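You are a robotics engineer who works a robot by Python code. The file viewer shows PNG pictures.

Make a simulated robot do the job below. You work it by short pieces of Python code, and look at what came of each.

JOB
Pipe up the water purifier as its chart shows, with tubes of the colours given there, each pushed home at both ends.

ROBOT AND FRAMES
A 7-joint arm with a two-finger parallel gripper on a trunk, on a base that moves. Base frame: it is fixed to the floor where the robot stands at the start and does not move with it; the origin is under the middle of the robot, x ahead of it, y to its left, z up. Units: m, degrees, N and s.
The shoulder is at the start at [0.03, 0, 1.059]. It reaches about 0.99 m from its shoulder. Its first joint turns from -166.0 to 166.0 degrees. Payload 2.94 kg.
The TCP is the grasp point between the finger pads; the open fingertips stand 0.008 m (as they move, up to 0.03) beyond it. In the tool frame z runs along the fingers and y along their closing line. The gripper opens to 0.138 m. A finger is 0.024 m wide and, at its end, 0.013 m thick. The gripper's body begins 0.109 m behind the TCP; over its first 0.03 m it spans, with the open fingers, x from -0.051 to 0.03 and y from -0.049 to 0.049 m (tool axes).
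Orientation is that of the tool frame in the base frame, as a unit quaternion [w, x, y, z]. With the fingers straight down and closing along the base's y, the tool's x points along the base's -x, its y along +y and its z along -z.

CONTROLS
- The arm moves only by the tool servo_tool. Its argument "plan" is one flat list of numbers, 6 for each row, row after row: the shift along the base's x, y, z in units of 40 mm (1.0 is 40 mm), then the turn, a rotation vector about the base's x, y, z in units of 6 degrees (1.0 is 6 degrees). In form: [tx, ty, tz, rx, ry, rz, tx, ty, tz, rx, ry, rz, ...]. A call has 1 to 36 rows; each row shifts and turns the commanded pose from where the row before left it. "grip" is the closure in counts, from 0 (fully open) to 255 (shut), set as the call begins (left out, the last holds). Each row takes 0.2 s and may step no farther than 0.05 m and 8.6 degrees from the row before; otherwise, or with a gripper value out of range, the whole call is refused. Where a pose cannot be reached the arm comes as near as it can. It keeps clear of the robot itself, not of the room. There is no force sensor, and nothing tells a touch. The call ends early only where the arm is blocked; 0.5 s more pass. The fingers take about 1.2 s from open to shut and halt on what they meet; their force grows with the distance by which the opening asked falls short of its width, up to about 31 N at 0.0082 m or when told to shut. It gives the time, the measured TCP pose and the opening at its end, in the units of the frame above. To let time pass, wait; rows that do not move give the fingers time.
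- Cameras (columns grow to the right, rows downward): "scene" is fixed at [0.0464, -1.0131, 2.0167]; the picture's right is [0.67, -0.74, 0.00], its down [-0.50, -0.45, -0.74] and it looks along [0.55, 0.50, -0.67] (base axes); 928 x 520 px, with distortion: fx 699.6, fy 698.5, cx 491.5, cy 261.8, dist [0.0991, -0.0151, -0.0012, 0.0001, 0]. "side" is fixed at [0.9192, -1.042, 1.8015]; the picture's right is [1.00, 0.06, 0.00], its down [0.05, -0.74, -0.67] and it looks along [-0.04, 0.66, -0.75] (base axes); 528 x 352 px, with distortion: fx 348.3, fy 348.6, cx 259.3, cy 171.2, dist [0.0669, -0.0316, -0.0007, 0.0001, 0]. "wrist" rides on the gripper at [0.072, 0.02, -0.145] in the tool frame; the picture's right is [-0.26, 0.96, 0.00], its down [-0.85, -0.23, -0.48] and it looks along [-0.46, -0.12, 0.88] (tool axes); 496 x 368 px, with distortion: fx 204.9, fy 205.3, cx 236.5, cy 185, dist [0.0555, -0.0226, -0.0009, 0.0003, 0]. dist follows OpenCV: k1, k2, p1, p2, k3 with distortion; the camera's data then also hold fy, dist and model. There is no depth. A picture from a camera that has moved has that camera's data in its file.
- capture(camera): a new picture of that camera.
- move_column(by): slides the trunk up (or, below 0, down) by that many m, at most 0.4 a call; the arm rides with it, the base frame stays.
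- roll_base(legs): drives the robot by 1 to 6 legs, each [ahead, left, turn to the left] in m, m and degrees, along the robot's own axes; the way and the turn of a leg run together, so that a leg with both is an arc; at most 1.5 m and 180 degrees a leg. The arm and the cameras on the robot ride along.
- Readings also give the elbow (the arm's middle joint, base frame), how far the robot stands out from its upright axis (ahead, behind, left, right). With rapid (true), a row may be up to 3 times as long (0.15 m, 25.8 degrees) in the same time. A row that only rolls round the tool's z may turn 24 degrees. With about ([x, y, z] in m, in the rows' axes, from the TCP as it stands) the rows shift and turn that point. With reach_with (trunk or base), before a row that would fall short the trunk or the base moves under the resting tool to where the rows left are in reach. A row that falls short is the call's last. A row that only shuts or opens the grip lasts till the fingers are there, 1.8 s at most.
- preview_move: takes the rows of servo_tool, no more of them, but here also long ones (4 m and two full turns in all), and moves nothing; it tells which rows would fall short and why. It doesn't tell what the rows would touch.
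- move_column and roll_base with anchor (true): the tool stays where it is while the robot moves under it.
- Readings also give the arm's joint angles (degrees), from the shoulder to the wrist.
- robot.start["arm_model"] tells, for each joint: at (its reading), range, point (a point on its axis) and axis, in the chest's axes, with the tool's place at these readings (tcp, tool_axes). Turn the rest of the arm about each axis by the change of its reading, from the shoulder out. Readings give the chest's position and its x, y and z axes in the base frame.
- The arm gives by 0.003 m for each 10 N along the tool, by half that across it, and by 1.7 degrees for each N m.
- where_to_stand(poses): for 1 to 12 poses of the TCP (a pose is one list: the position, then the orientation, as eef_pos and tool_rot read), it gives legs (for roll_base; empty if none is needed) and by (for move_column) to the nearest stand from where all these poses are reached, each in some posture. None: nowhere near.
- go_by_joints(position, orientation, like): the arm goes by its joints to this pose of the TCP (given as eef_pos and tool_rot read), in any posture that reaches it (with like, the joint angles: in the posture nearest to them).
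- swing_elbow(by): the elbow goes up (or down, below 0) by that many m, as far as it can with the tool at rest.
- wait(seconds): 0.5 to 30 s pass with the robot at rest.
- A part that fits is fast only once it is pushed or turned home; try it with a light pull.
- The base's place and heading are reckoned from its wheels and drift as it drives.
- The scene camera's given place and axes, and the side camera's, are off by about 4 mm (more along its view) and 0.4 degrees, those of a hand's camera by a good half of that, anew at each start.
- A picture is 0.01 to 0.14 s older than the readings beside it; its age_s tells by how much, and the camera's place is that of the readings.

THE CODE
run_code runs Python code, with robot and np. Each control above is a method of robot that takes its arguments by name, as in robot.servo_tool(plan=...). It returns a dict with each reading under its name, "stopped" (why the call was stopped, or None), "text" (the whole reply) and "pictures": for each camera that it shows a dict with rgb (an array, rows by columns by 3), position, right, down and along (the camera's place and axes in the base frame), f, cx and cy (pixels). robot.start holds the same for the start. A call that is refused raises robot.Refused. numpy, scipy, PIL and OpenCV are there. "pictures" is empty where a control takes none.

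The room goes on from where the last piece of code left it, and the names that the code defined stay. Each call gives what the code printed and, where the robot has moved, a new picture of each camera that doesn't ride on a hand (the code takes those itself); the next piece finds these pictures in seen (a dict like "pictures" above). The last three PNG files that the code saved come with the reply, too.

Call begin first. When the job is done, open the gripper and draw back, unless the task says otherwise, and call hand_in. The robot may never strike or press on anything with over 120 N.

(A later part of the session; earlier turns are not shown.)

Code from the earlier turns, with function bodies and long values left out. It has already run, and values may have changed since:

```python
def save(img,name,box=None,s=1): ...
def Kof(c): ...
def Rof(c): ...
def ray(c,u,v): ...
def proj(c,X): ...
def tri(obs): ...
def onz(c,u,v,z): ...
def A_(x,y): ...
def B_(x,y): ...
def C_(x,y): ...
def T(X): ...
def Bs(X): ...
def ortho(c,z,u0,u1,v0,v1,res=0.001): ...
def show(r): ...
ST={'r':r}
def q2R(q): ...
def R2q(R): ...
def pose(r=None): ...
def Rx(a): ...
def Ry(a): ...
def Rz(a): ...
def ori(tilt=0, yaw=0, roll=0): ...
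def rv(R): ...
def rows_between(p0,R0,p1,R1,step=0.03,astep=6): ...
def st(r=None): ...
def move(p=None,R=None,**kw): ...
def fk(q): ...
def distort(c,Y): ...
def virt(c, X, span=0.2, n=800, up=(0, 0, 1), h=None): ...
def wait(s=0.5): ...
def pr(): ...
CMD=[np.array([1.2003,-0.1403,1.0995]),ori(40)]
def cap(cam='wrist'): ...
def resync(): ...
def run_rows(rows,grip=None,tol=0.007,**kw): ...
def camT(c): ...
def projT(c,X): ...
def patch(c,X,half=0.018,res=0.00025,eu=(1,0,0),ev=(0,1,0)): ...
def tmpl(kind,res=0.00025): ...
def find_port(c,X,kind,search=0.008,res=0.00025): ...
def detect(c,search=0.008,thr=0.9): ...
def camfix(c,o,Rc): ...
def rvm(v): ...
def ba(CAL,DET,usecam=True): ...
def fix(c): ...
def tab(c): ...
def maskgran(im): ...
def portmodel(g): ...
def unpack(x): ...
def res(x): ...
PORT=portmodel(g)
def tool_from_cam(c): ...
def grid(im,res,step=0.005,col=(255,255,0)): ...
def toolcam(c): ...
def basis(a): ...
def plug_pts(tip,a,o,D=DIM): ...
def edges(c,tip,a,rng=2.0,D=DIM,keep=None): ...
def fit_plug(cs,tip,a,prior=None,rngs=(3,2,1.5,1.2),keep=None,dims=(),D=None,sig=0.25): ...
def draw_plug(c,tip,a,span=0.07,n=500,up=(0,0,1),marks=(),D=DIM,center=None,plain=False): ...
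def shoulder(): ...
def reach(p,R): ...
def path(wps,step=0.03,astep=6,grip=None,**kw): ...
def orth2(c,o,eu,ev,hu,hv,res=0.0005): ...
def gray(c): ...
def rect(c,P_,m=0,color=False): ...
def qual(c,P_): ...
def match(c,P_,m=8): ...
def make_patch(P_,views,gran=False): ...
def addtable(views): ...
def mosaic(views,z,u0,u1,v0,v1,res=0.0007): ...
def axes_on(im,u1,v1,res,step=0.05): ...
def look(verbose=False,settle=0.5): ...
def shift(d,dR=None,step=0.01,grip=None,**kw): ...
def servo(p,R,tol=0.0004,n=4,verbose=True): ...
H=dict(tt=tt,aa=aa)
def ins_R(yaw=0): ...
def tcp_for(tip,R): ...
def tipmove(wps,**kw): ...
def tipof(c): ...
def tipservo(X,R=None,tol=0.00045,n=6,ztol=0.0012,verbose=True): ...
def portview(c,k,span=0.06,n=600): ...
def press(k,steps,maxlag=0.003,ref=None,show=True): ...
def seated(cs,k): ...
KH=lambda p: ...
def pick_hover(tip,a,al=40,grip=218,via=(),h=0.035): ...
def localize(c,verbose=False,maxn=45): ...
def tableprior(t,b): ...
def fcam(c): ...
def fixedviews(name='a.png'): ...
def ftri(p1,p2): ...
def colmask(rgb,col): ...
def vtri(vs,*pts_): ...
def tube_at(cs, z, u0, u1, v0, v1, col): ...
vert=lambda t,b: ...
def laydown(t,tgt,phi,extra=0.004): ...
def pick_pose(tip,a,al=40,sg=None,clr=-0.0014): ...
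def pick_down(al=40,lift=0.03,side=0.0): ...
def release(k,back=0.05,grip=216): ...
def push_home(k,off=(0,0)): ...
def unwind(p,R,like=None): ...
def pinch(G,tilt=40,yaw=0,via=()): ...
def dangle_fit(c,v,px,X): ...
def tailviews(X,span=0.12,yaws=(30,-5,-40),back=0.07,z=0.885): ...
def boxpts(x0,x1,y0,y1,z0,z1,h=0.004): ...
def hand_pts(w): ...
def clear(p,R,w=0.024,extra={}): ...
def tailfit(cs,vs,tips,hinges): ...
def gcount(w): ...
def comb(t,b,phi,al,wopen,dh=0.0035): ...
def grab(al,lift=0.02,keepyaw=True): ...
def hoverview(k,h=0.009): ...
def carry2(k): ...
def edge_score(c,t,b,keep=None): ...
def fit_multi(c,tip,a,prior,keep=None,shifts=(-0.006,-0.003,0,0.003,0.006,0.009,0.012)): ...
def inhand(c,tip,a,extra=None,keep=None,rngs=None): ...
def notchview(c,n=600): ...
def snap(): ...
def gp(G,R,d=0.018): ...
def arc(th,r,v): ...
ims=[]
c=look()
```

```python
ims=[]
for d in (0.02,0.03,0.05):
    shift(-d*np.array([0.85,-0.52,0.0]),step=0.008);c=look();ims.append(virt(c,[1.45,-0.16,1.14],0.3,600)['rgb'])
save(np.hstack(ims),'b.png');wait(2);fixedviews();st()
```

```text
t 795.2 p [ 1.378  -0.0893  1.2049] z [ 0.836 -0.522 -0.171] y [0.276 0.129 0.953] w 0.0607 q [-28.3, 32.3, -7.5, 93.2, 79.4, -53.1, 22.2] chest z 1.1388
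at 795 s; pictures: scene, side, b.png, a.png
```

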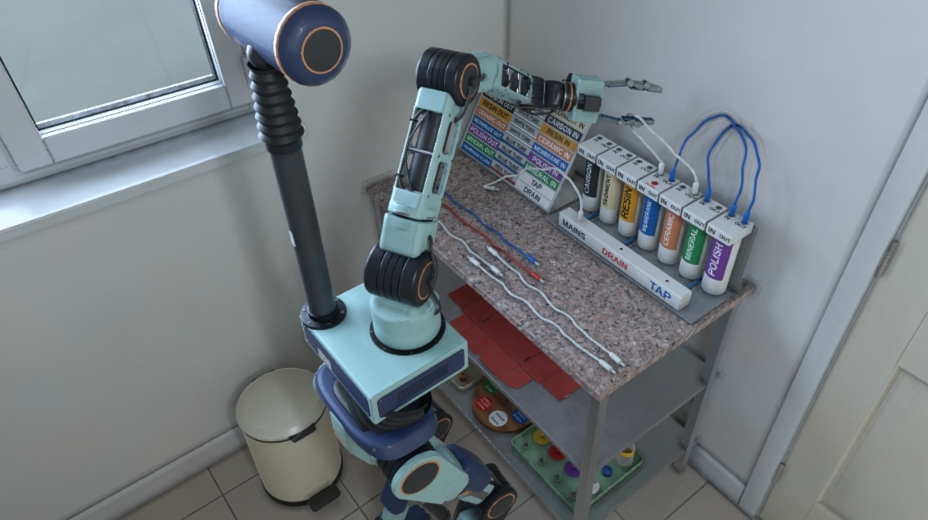

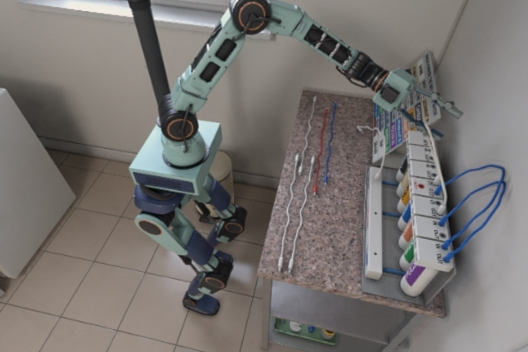

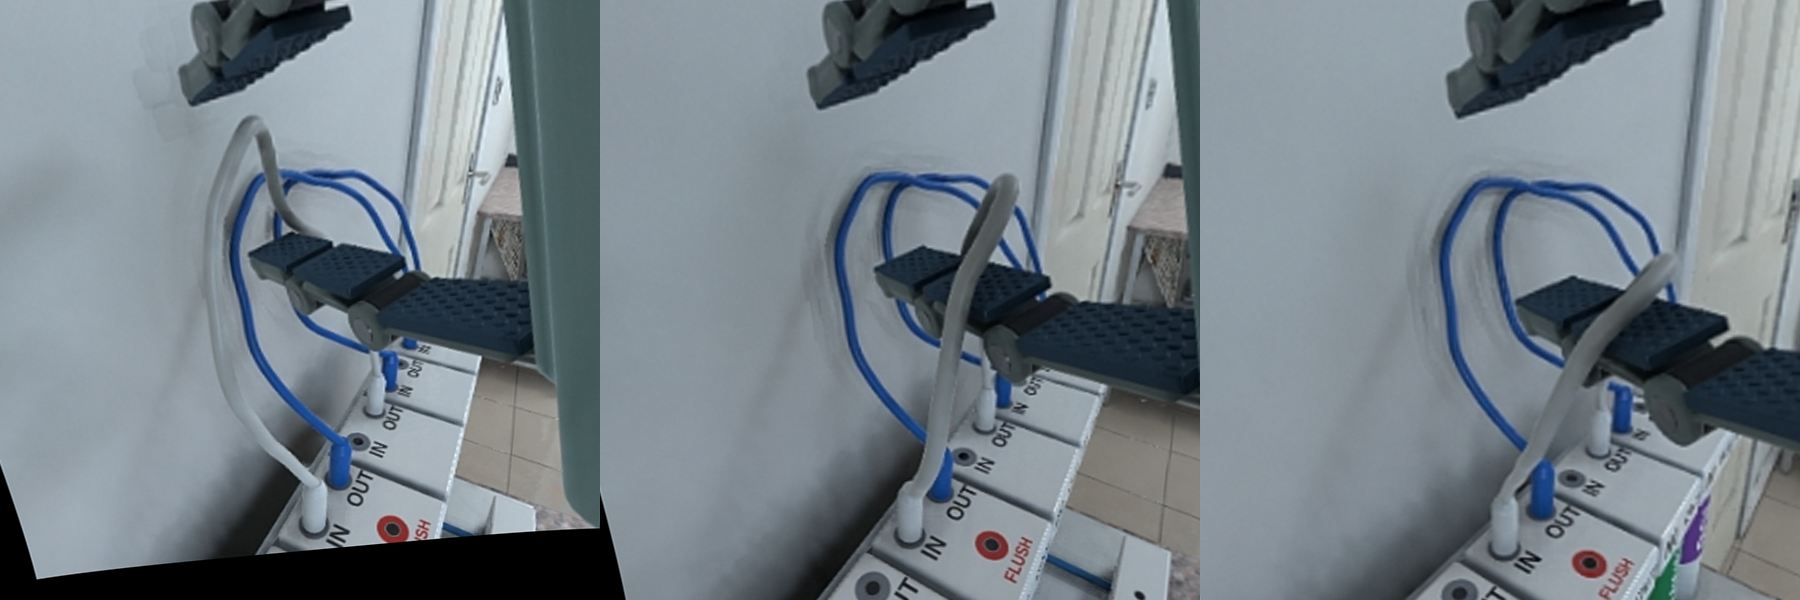

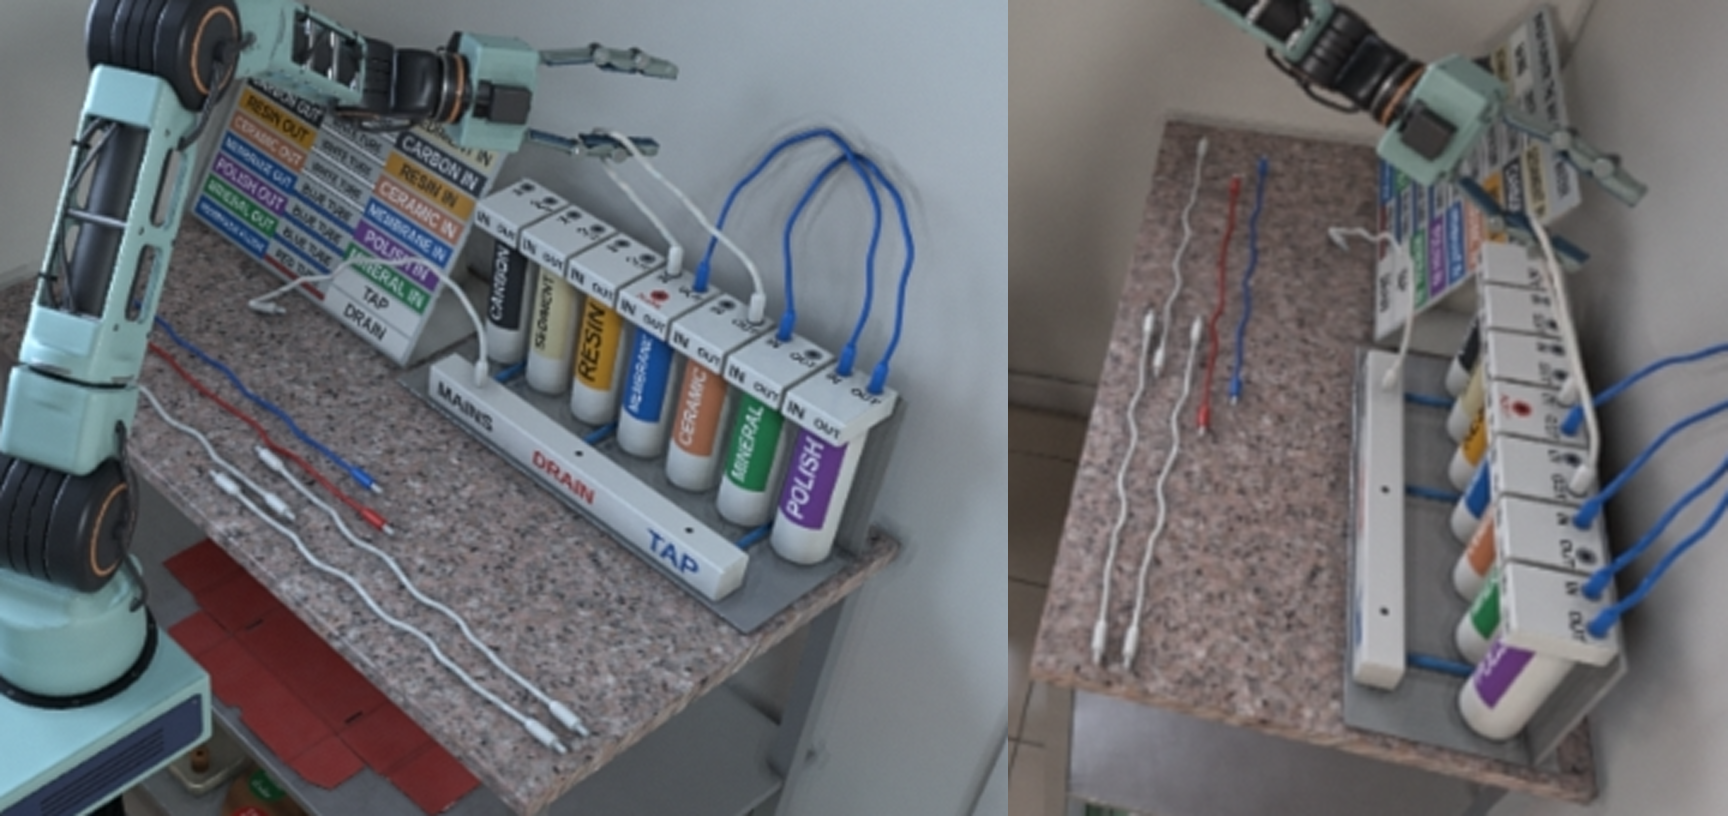

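```python
y=CMD[1][:,1].copy()
shift(-0.012*y+[0,-0.006,0],grip=gcount(0.04));shift(-0.012*y+[0,-0.006,0],grip=gcount(0.02));shift(-0.007*y,grip=248);run_rows([[0]*6]*2,grip=248)
print(ST['r']['gripper_width']);st()
ims=[];c=look();ims.append(virt(c,c['p'],0.25,600)['rgb'])
assert ST['r']['gripper_width']>0.0043
path([gp([1.345,-0.125,1.16],ori(72,-20,55),-0.005),gp([1.305,-0.13,1.125],ori(62,-8,38),-0.005),gp([1.285,-0.132,1.098],ori(55,0,25),-0.005)],step=0.012,astep=4)
c=look();ims.append(virt(c,c['p'],0.25,600)['rgb'])
run_rows([[0]*6]*3,grip=gcount(0.05));c=look();ims.append(virt(c,c['p'],0.25,600)['rgb'])
save(np.hstack(ims),'b.png');fixedviews();st()
```

```text
0.0027
t 799.2 p [ 1.3681 -0.1047  1.1766] z [ 0.835 -0.521 -0.176] y [0.282 0.13  0.951] w 0.0027 q [-29.0, 32.7, -9.6, 97.7, 76.0, -52.5, 28.3] chest z 1.1387 
Traceback (most recent call last):
  File "code90", line 5, in <module>
    assert ST['r']['gripper_width']>0.0043
           ^^^^^^^^^^^^^^^^^^^^^^^^^^^^^^^
AssertionError
at 800 s; pictures: scene, side
```

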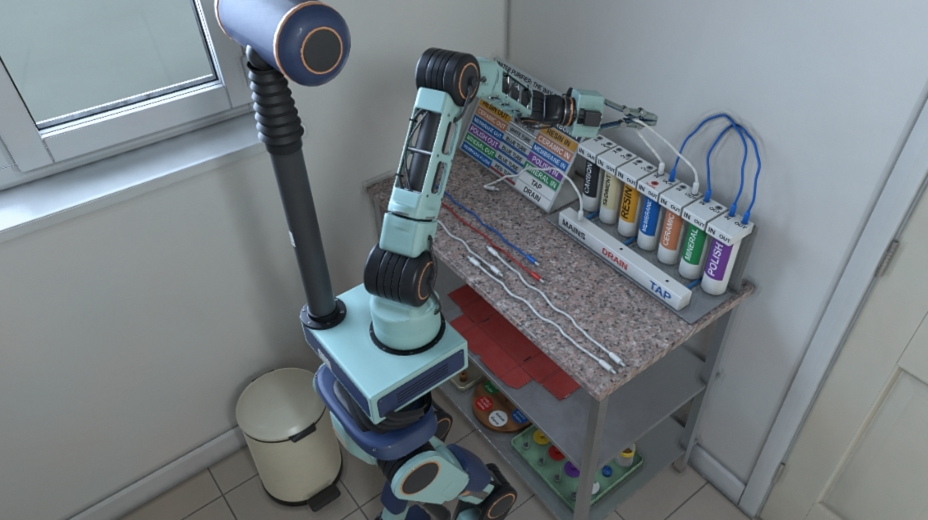

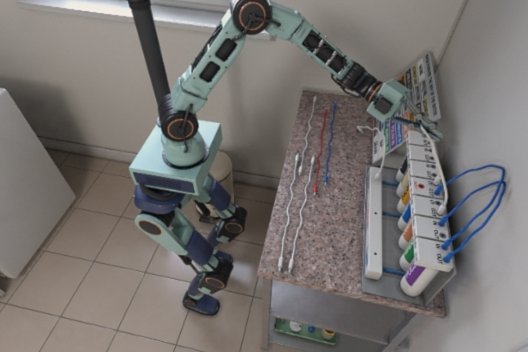

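```python
c=ST['c'];save(np.hstack([virt(c,c['p'],0.12,700)['rgb'],virt(c,c['p'],0.3,700)['rgb']]),'b.png');fixedviews()
```

```text
at 800 s; pictures: b.png, a.png
```

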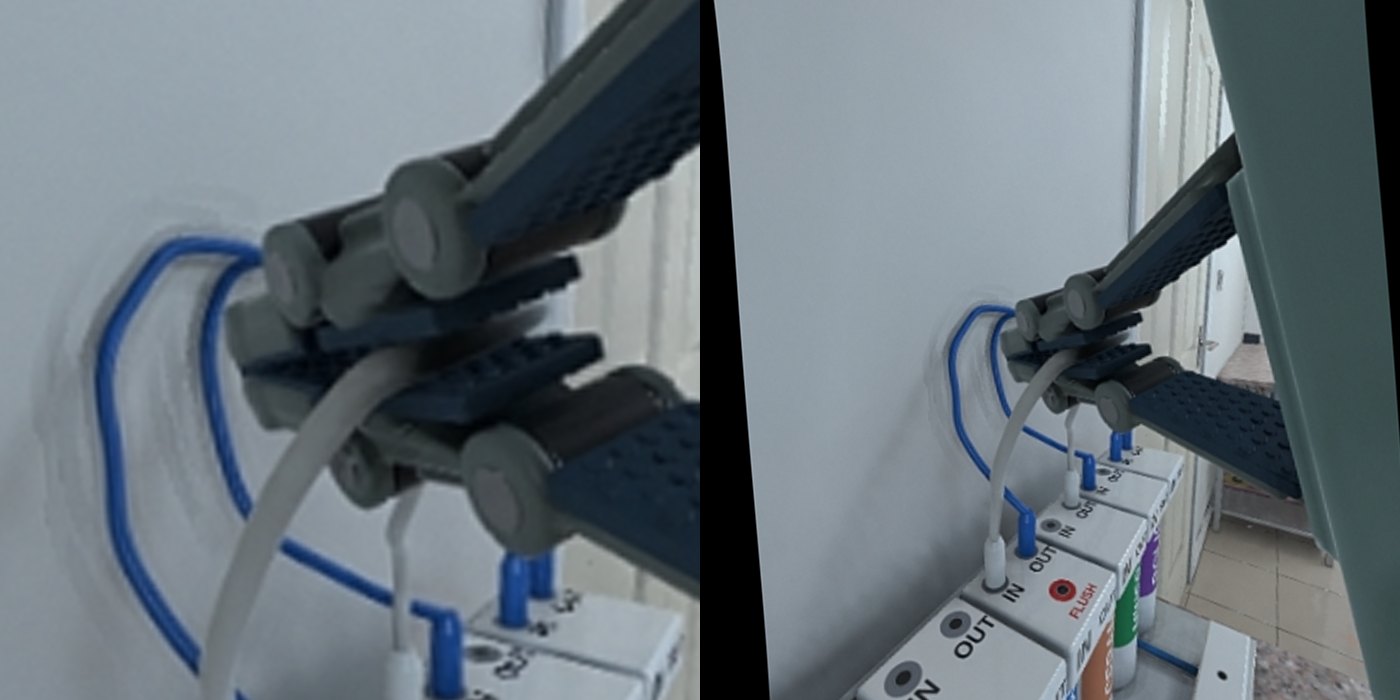

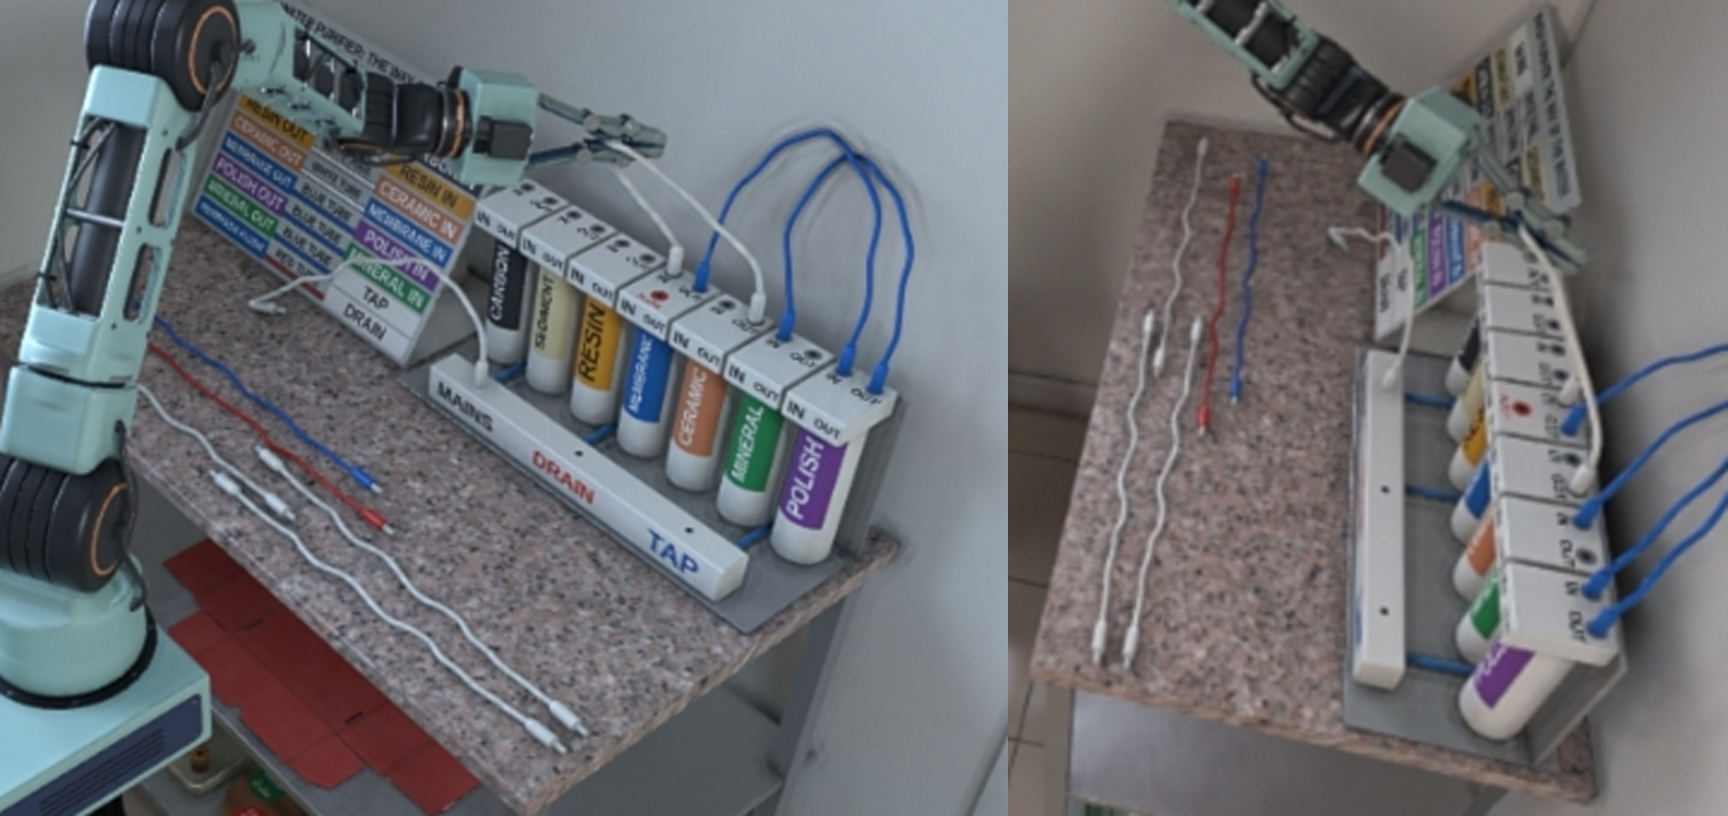

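```python
ims=[]
path([gp([1.345,-0.125,1.155],ori(70,-20,55),-0.005),gp([1.305,-0.13,1.125],ori(60,-8,38),-0.005),gp([1.285,-0.132,1.098],ori(50,0,25),-0.005)],step=0.012,astep=4)
c=look();ims.append(virt(c,c['p'],0.25,600)['rgb'])
run_rows([[0]*6]*3,grip=gcount(0.06));c=look();ims.append(virt(c,c['p'],0.25,600)['rgb'])
shift(-0.015*CMD[1][:,2]);c=look();ims.append(virt(c,c['p'],0.25,600)['rgb'])
save(np.hstack(ims),'b.png');fixedviews();st()
```

```text
t 808.3 p [ 1.2764 -0.1338  1.1041] z [ 0.764 -0.001 -0.645] y [0.278 0.903 0.328] w 0.0599 q [-11.9, 13.0, -10.3, 117.9, 28.2, -0.8, 0.5] chest z 1.1377
at 808 s; pictures: scene, side, b.png, a.png
```

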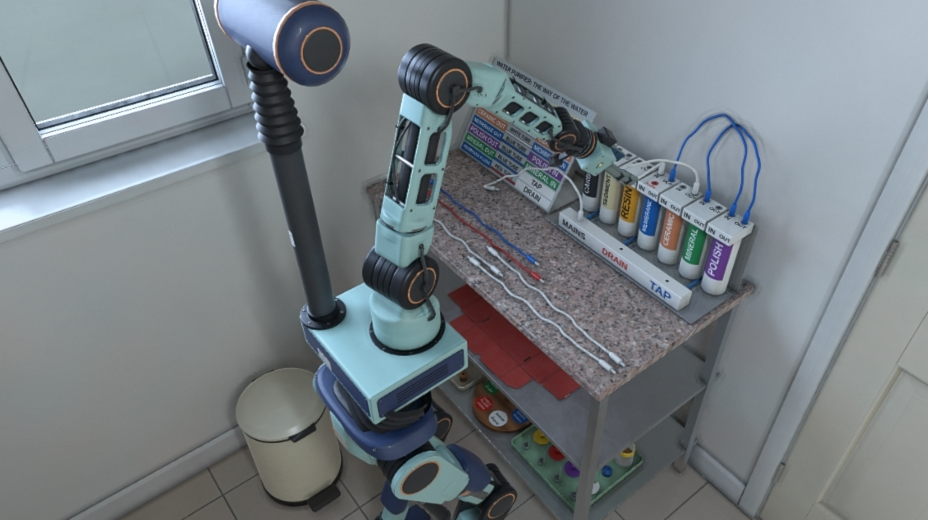

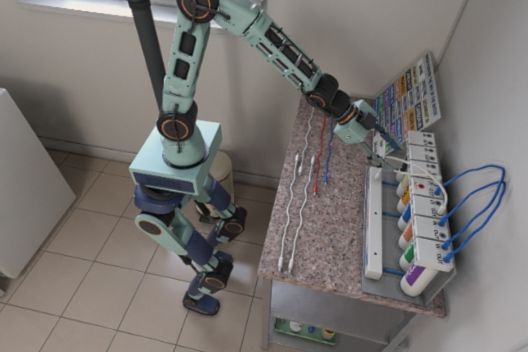

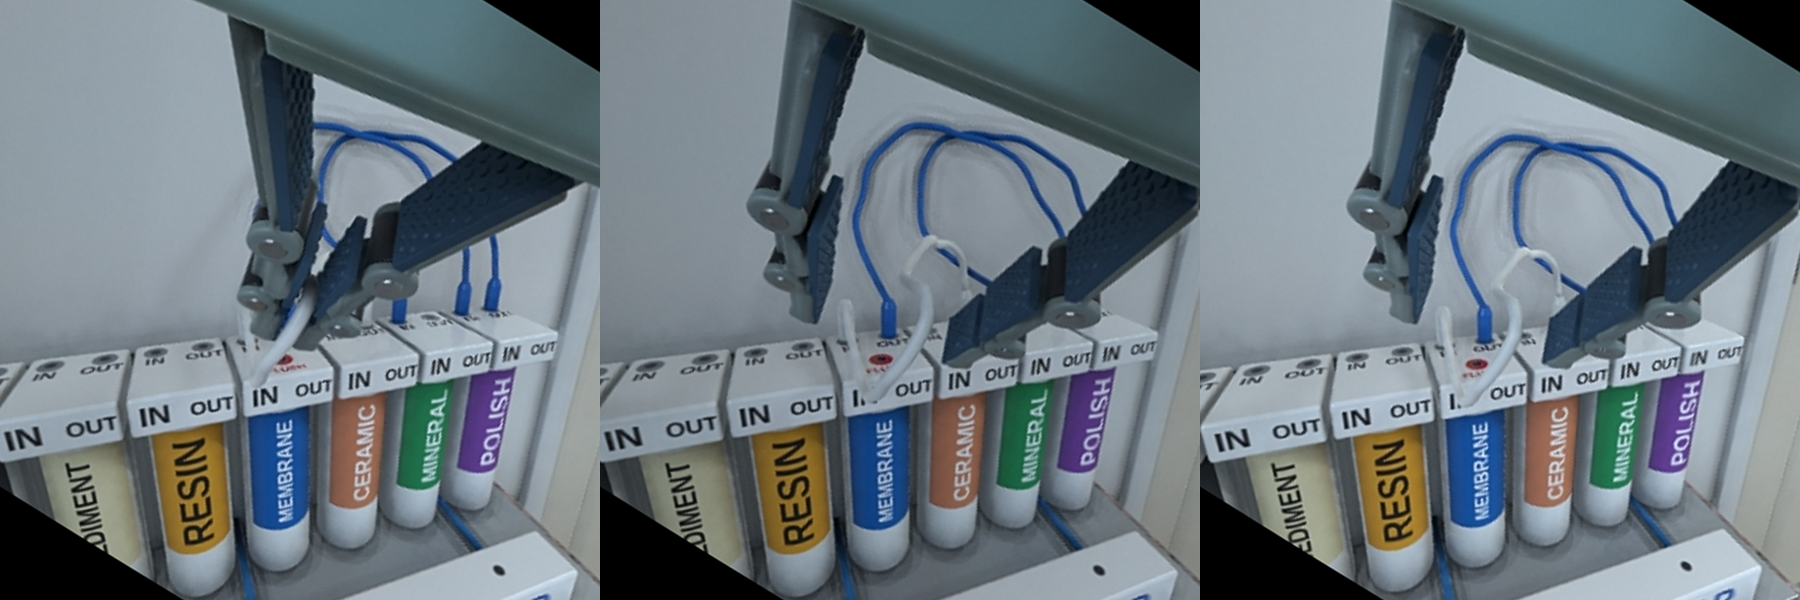

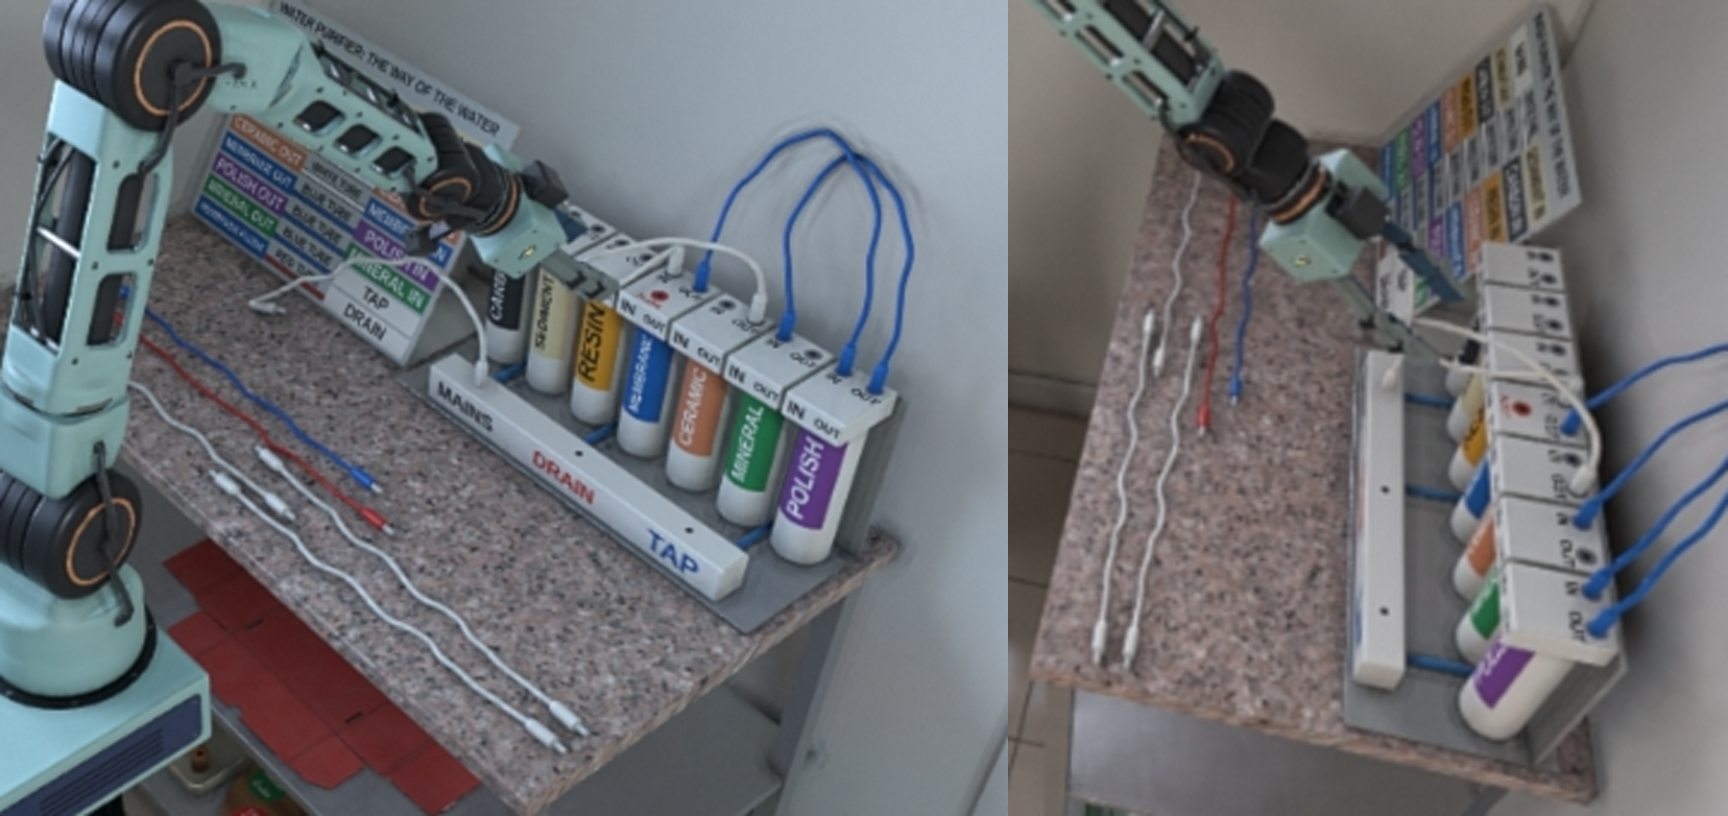

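```python
shift(-0.045*CMD[1][:,2]+[-0.01,0,0],step=0.012)
def seatpose(k,yaw,tilt=80,beyond=0.018):
    al=90-tilt;s_,c_=np.sin(np.radians(al)),np.cos(np.radians(al));n_=np.array([-s_,0,c_]);ax=np.array([c_,0,s_])
    h=0.012*s_+0.0285*c_-0.0014-0.0065-0.002;tt=n_*h+ax*(ax@[0.012,0,0.0275]+beyond);R=ori(tilt,yaw)
    return PORT[k]-[0,0,0.014]-R@tt,R
def plugbox(ks): return {'plug%s'%k:(PORT[k]+[-0.0065,-0.0065,0],PORT[k]+[0.0065,0.0065,0.033]) for k in ks}
for yw in (0,5,10,15):
    p9,R9=seatpose(9,yw);print(yw,p9,clear(p9,R9,0.021,plugbox([10,7])))
p9,R9=seatpose(9,5)
path([([1.235,-0.23,1.11],ori(50,5,0)),([1.29,-0.255,1.07],ori(68,5)),(p9-0.045*R9[:,2],R9)],step=0.02,astep=5,grip=216)
c1=look(True);t,b=seated([c1],9)
save(np.hstack([draw_plug(c1,t,b,0.07,500,center=PORT[9]+[0,0,0.015]),draw_plug(c1,t,b,0.07,500,center=PORT[9]+[0,0,0.015],plain=True),virt(c1,PORT[9]+[0,0,0.03],0.25,500)['rgb']]),'b.png');fixedviews();st()
```

```text
0 [ 1.4076 -0.2385  1.037 ] {'finger': '4 heads, table 219', 'body': '70 heads, table 220', 'cam': '96 heads, table 150'}
5 [ 1.4077 -0.2403  1.037 ] {'finger': '4 heads, table 219', 'body': '65 heads, table 220', 'cam': '95 heads, table 150'}
10 [ 1.408 -0.242  1.037] {'finger': '3 plug10, table 219', 'body': '59 heads, table 220', 'cam': '93 heads, table 150'}
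15 [ 1.4083 -0.2438  1.037 ] {'finger': '2 plug10, table 219', 'body': '52 heads, table 220', 'cam': '90 heads, table 150'}
fix n 8 shift [1.55 1.1  2.42] [-0.03 -0.01  0.03] rms 1.07 sd [0.12 0.16 0.12]
seat 9 [ -0.05   0.02 -12.36] [ 0.4 -0.1] 0.7
t 814.3 p [ 1.3626 -0.2453  1.0458] z [ 0.981  0.085 -0.177] y [-0.085  0.996  0.007] w 0.0212 q [69.3, 81.4, 77.0, 113.8, -0.1, -37.9, -77.8] chest z 1.1377
at 814 s; pictures: scene, side, b.png, a.png
```

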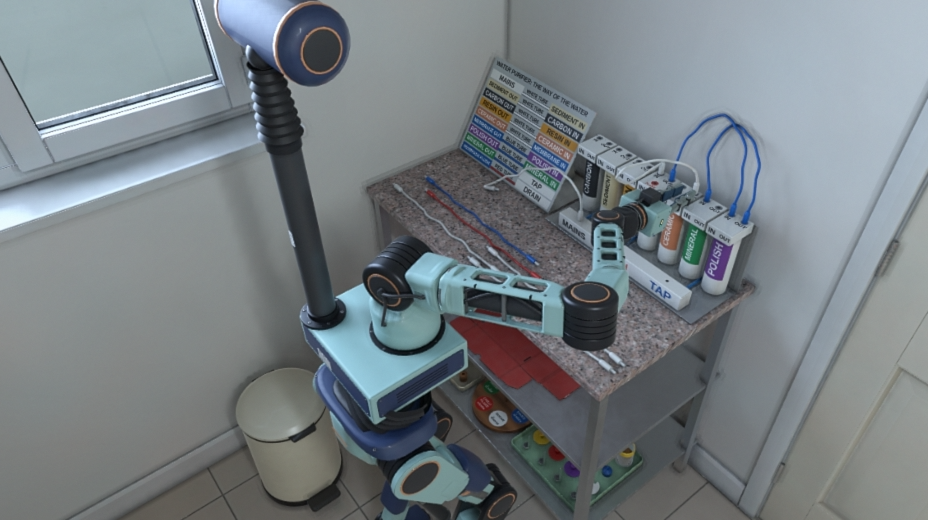

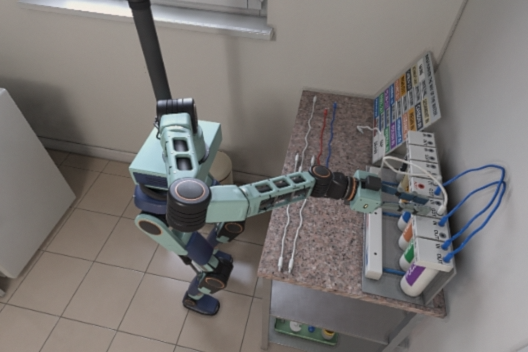

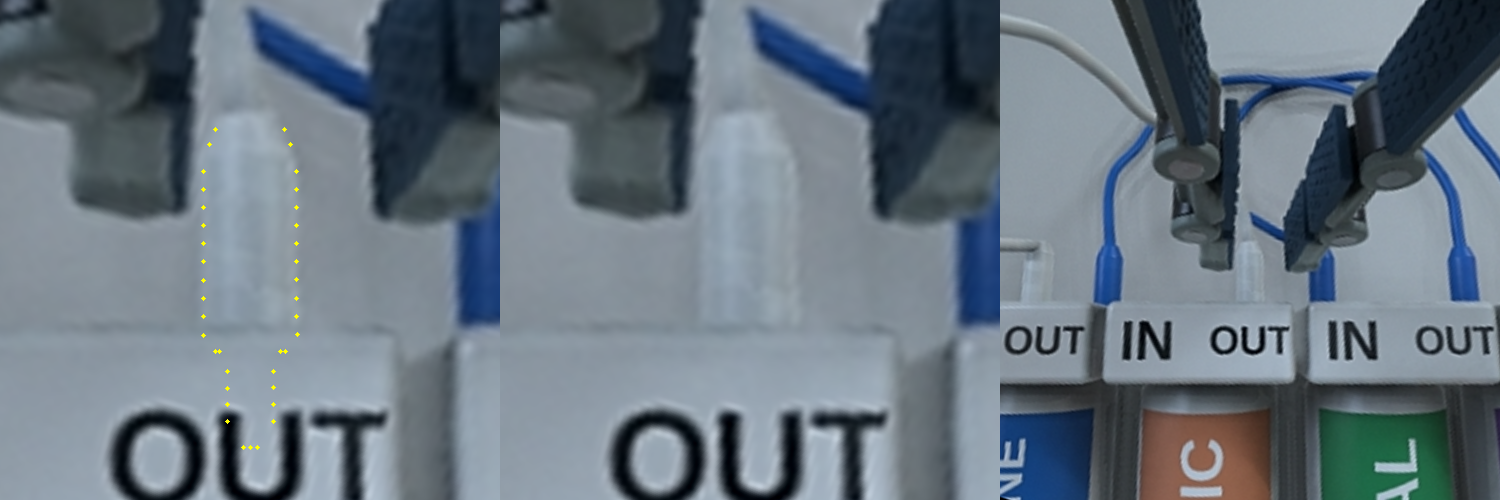

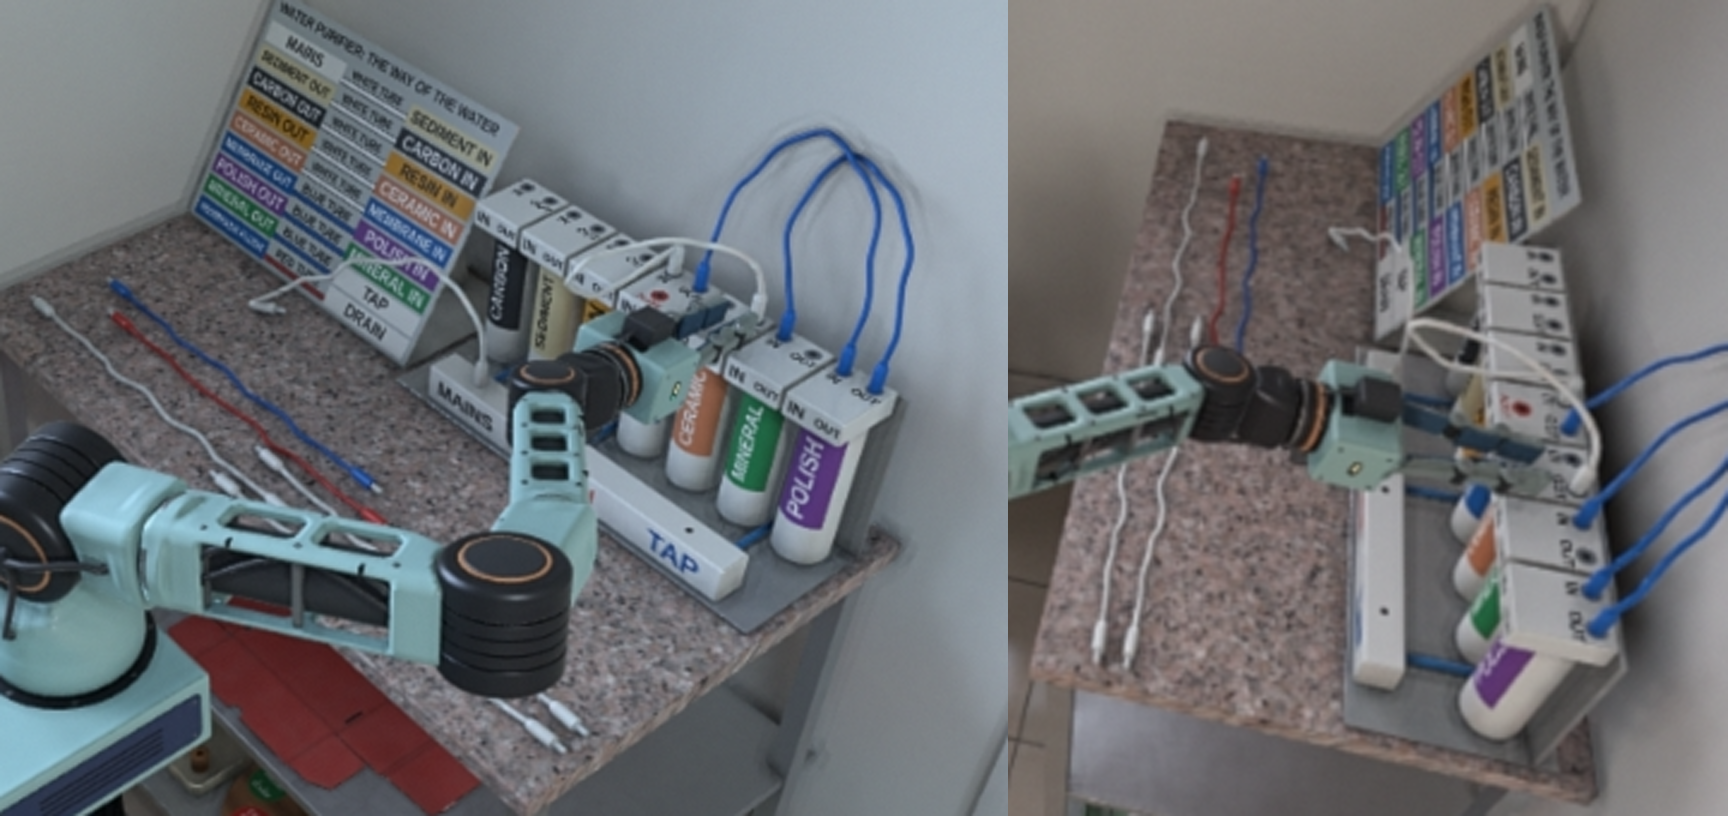

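```python
def regrip(k,p,R):
    c=ST['c'];shift(p-0.02*R[:,2]+[0,0,0.002]-c['p'],step=0.012);c=look();shift(p-c['p'],step=0.01);c=look();print('at',((c['p']-p)*1000).round(2))
    if np.linalg.norm((c['p']-p)[1:])>0.0008: shift(p-c['p']);c=look();print('at',((c['p']-p)*1000).round(2))
    im0=portview(c,k,0.07,450)
    run_rows([[0]*6]*3,grip=255);c=look();print('w',c['w'],'closed',((c['p']-p)*1000).round(2))
    H.update(tt=c['R'].T@(PORT[k]-[0,0,0.014]-c['p']),aa=c['R'].T@np.array([0,0,-1.]))
    save(np.hstack([im0,portview(c,k,0.07,450)]),'b.png');return c
c=regrip(9,p9,R9)
assert 0.009<c['w']<0.0135
c,lag=press(9,[0.002,0.002,0.002,0.0015,0.0015,0.001],maxlag=0.008);st()
```

```text
at [ 0.38 -0.6  -0.16]
w 0.0135 closed [ 0.51 -0.67 -0.15]
Traceback (most recent call last):
  File "code94", line 9, in <module>
    assert 0.009<c['w']<0.0135
           ^^^^^^^^^^^^^^^^^^^
AssertionError
at 819 s; pictures: scene, side, b.png
```

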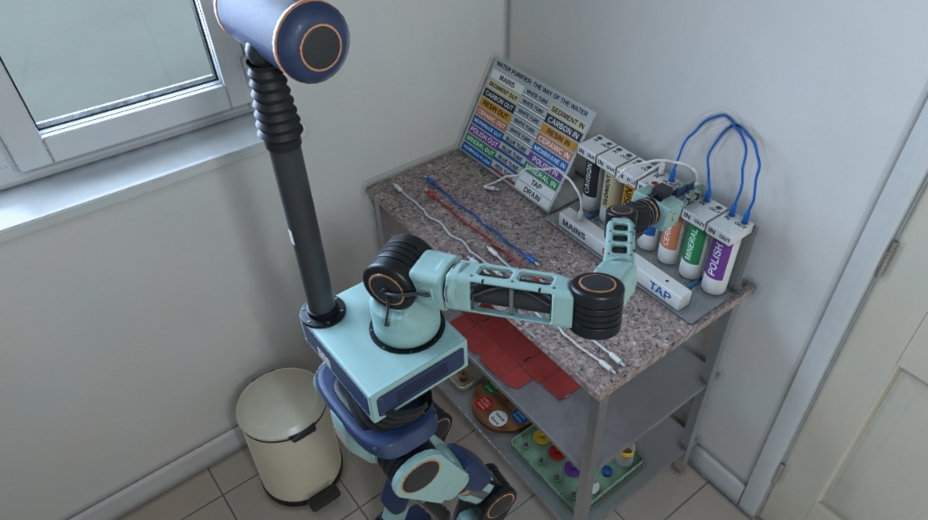

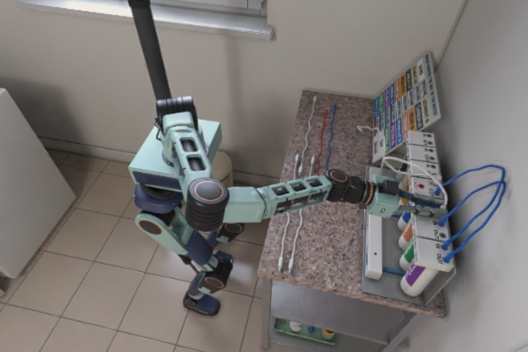

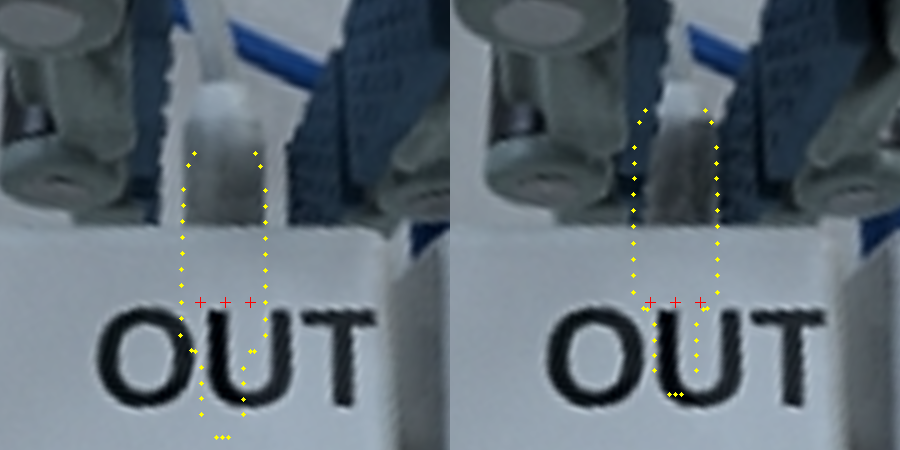

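```python
c,lag=press(9,[0.002,0.002,0.002,0.0015,0.0015,0.001],maxlag=0.008);st()
```

```text
tip-port [ -0.03  -0.06 -14.01] lag 1.99 tilt [ 0.28 -0.02] 0.0135 n 7
  tip-port [ -0.04  -0.09 -13.99] lag 4.00 tilt [ 0.56 -0.16] 0.0135 n 6
  tip-port [  0.03  -0.09 -14.14] lag 5.85 tilt [ 0.71 -0.2 ] 0.0135 n 6
  tip-port [  0.07  -0.07 -15.86] lag 5.64 tilt [ 0.69 -0.2 ] 0.0135 n 6
  tip-port [  0.08  -0.07 -15.86] lag 7.13 tilt [ 0.75 -0.21] 0.0135 n 6
  tip-port [  0.18  -0.12 -15.85] lag 8.14 tilt [ 0.92 -0.27] 0.0135 n 6
t 824.1 p [ 1.4067 -0.2411  1.0339] z [ 0.983  0.082 -0.162] y [-0.083  0.997  0.002] w 0.0135 q [63.2, 85.3, 76.2, 104.2, -2.9, -35.5, -78.0] chest z 1.1415
at 824 s; pictures: scene, side, c.png
```

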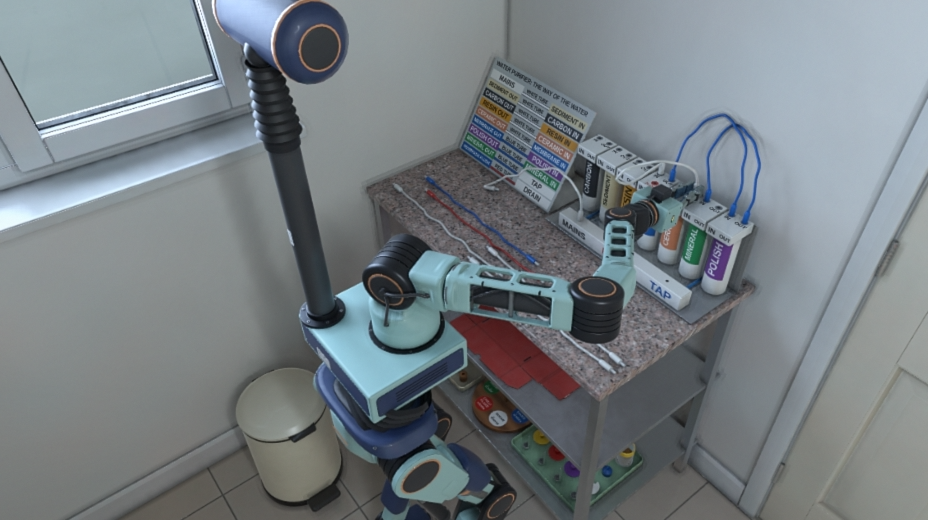

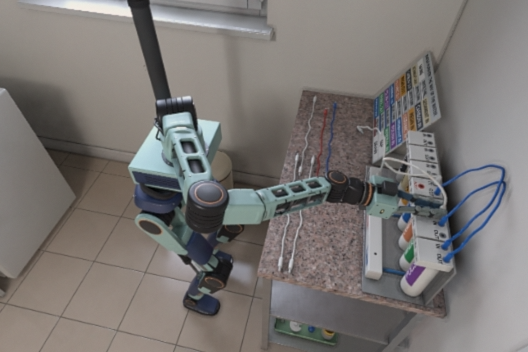

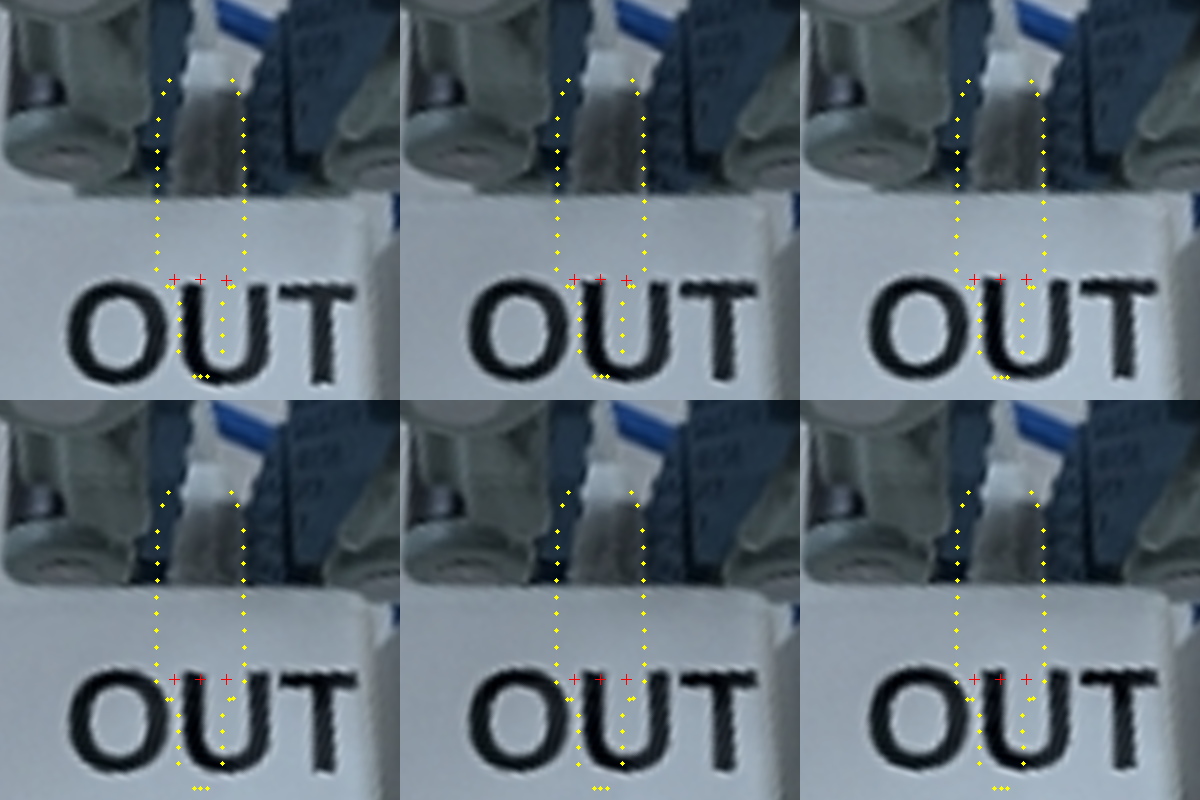

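```python
c,lag=press(9,[0.001],maxlag=0.02,ref=ST['pref'],show=False)
shift([0,0,lag-0.0006],tol=0.016);run_rows([[0]*6]*2,grip=216);c=look()
shift([-0.003,0.002,0.025],step=0.008);shift([-0.006,0.006,0.022],step=0.008,grip=gcount(0.026));c=look(True);t,b=seated([c],9)
save(np.hstack([draw_plug(c,t,b,0.07,600,center=PORT[9]+[0,0,0.015]),virt(c,PORT[9]+[0,0,0.06],0.16,600)['rgb']]),'b.png');fixedviews();st()
```

```text
tip-port [  0.27  -0.18 -15.95] lag 9.05 tilt [ 1.11 -0.32] 0.0135 n 5
fix n 3 shift [0.11 0.15 1.35] [-0. -0.  0.] rms 0.64 sd [0.24 0.14 0.13]
seat 9 [ -0.05  -0.06 -14.06] [ 0.1 -0.1] 0.15
t 830.3 p [ 1.3989 -0.2315  1.0815] z [ 0.981  0.082 -0.175] y [-0.082  0.997  0.004] w 0.0257 q [63.7, 77.0, 78.0, 107.4, 5.6, -36.2, -77.9] chest z 1.1392
at 830 s; pictures: scene, side, b.png, a.png
```

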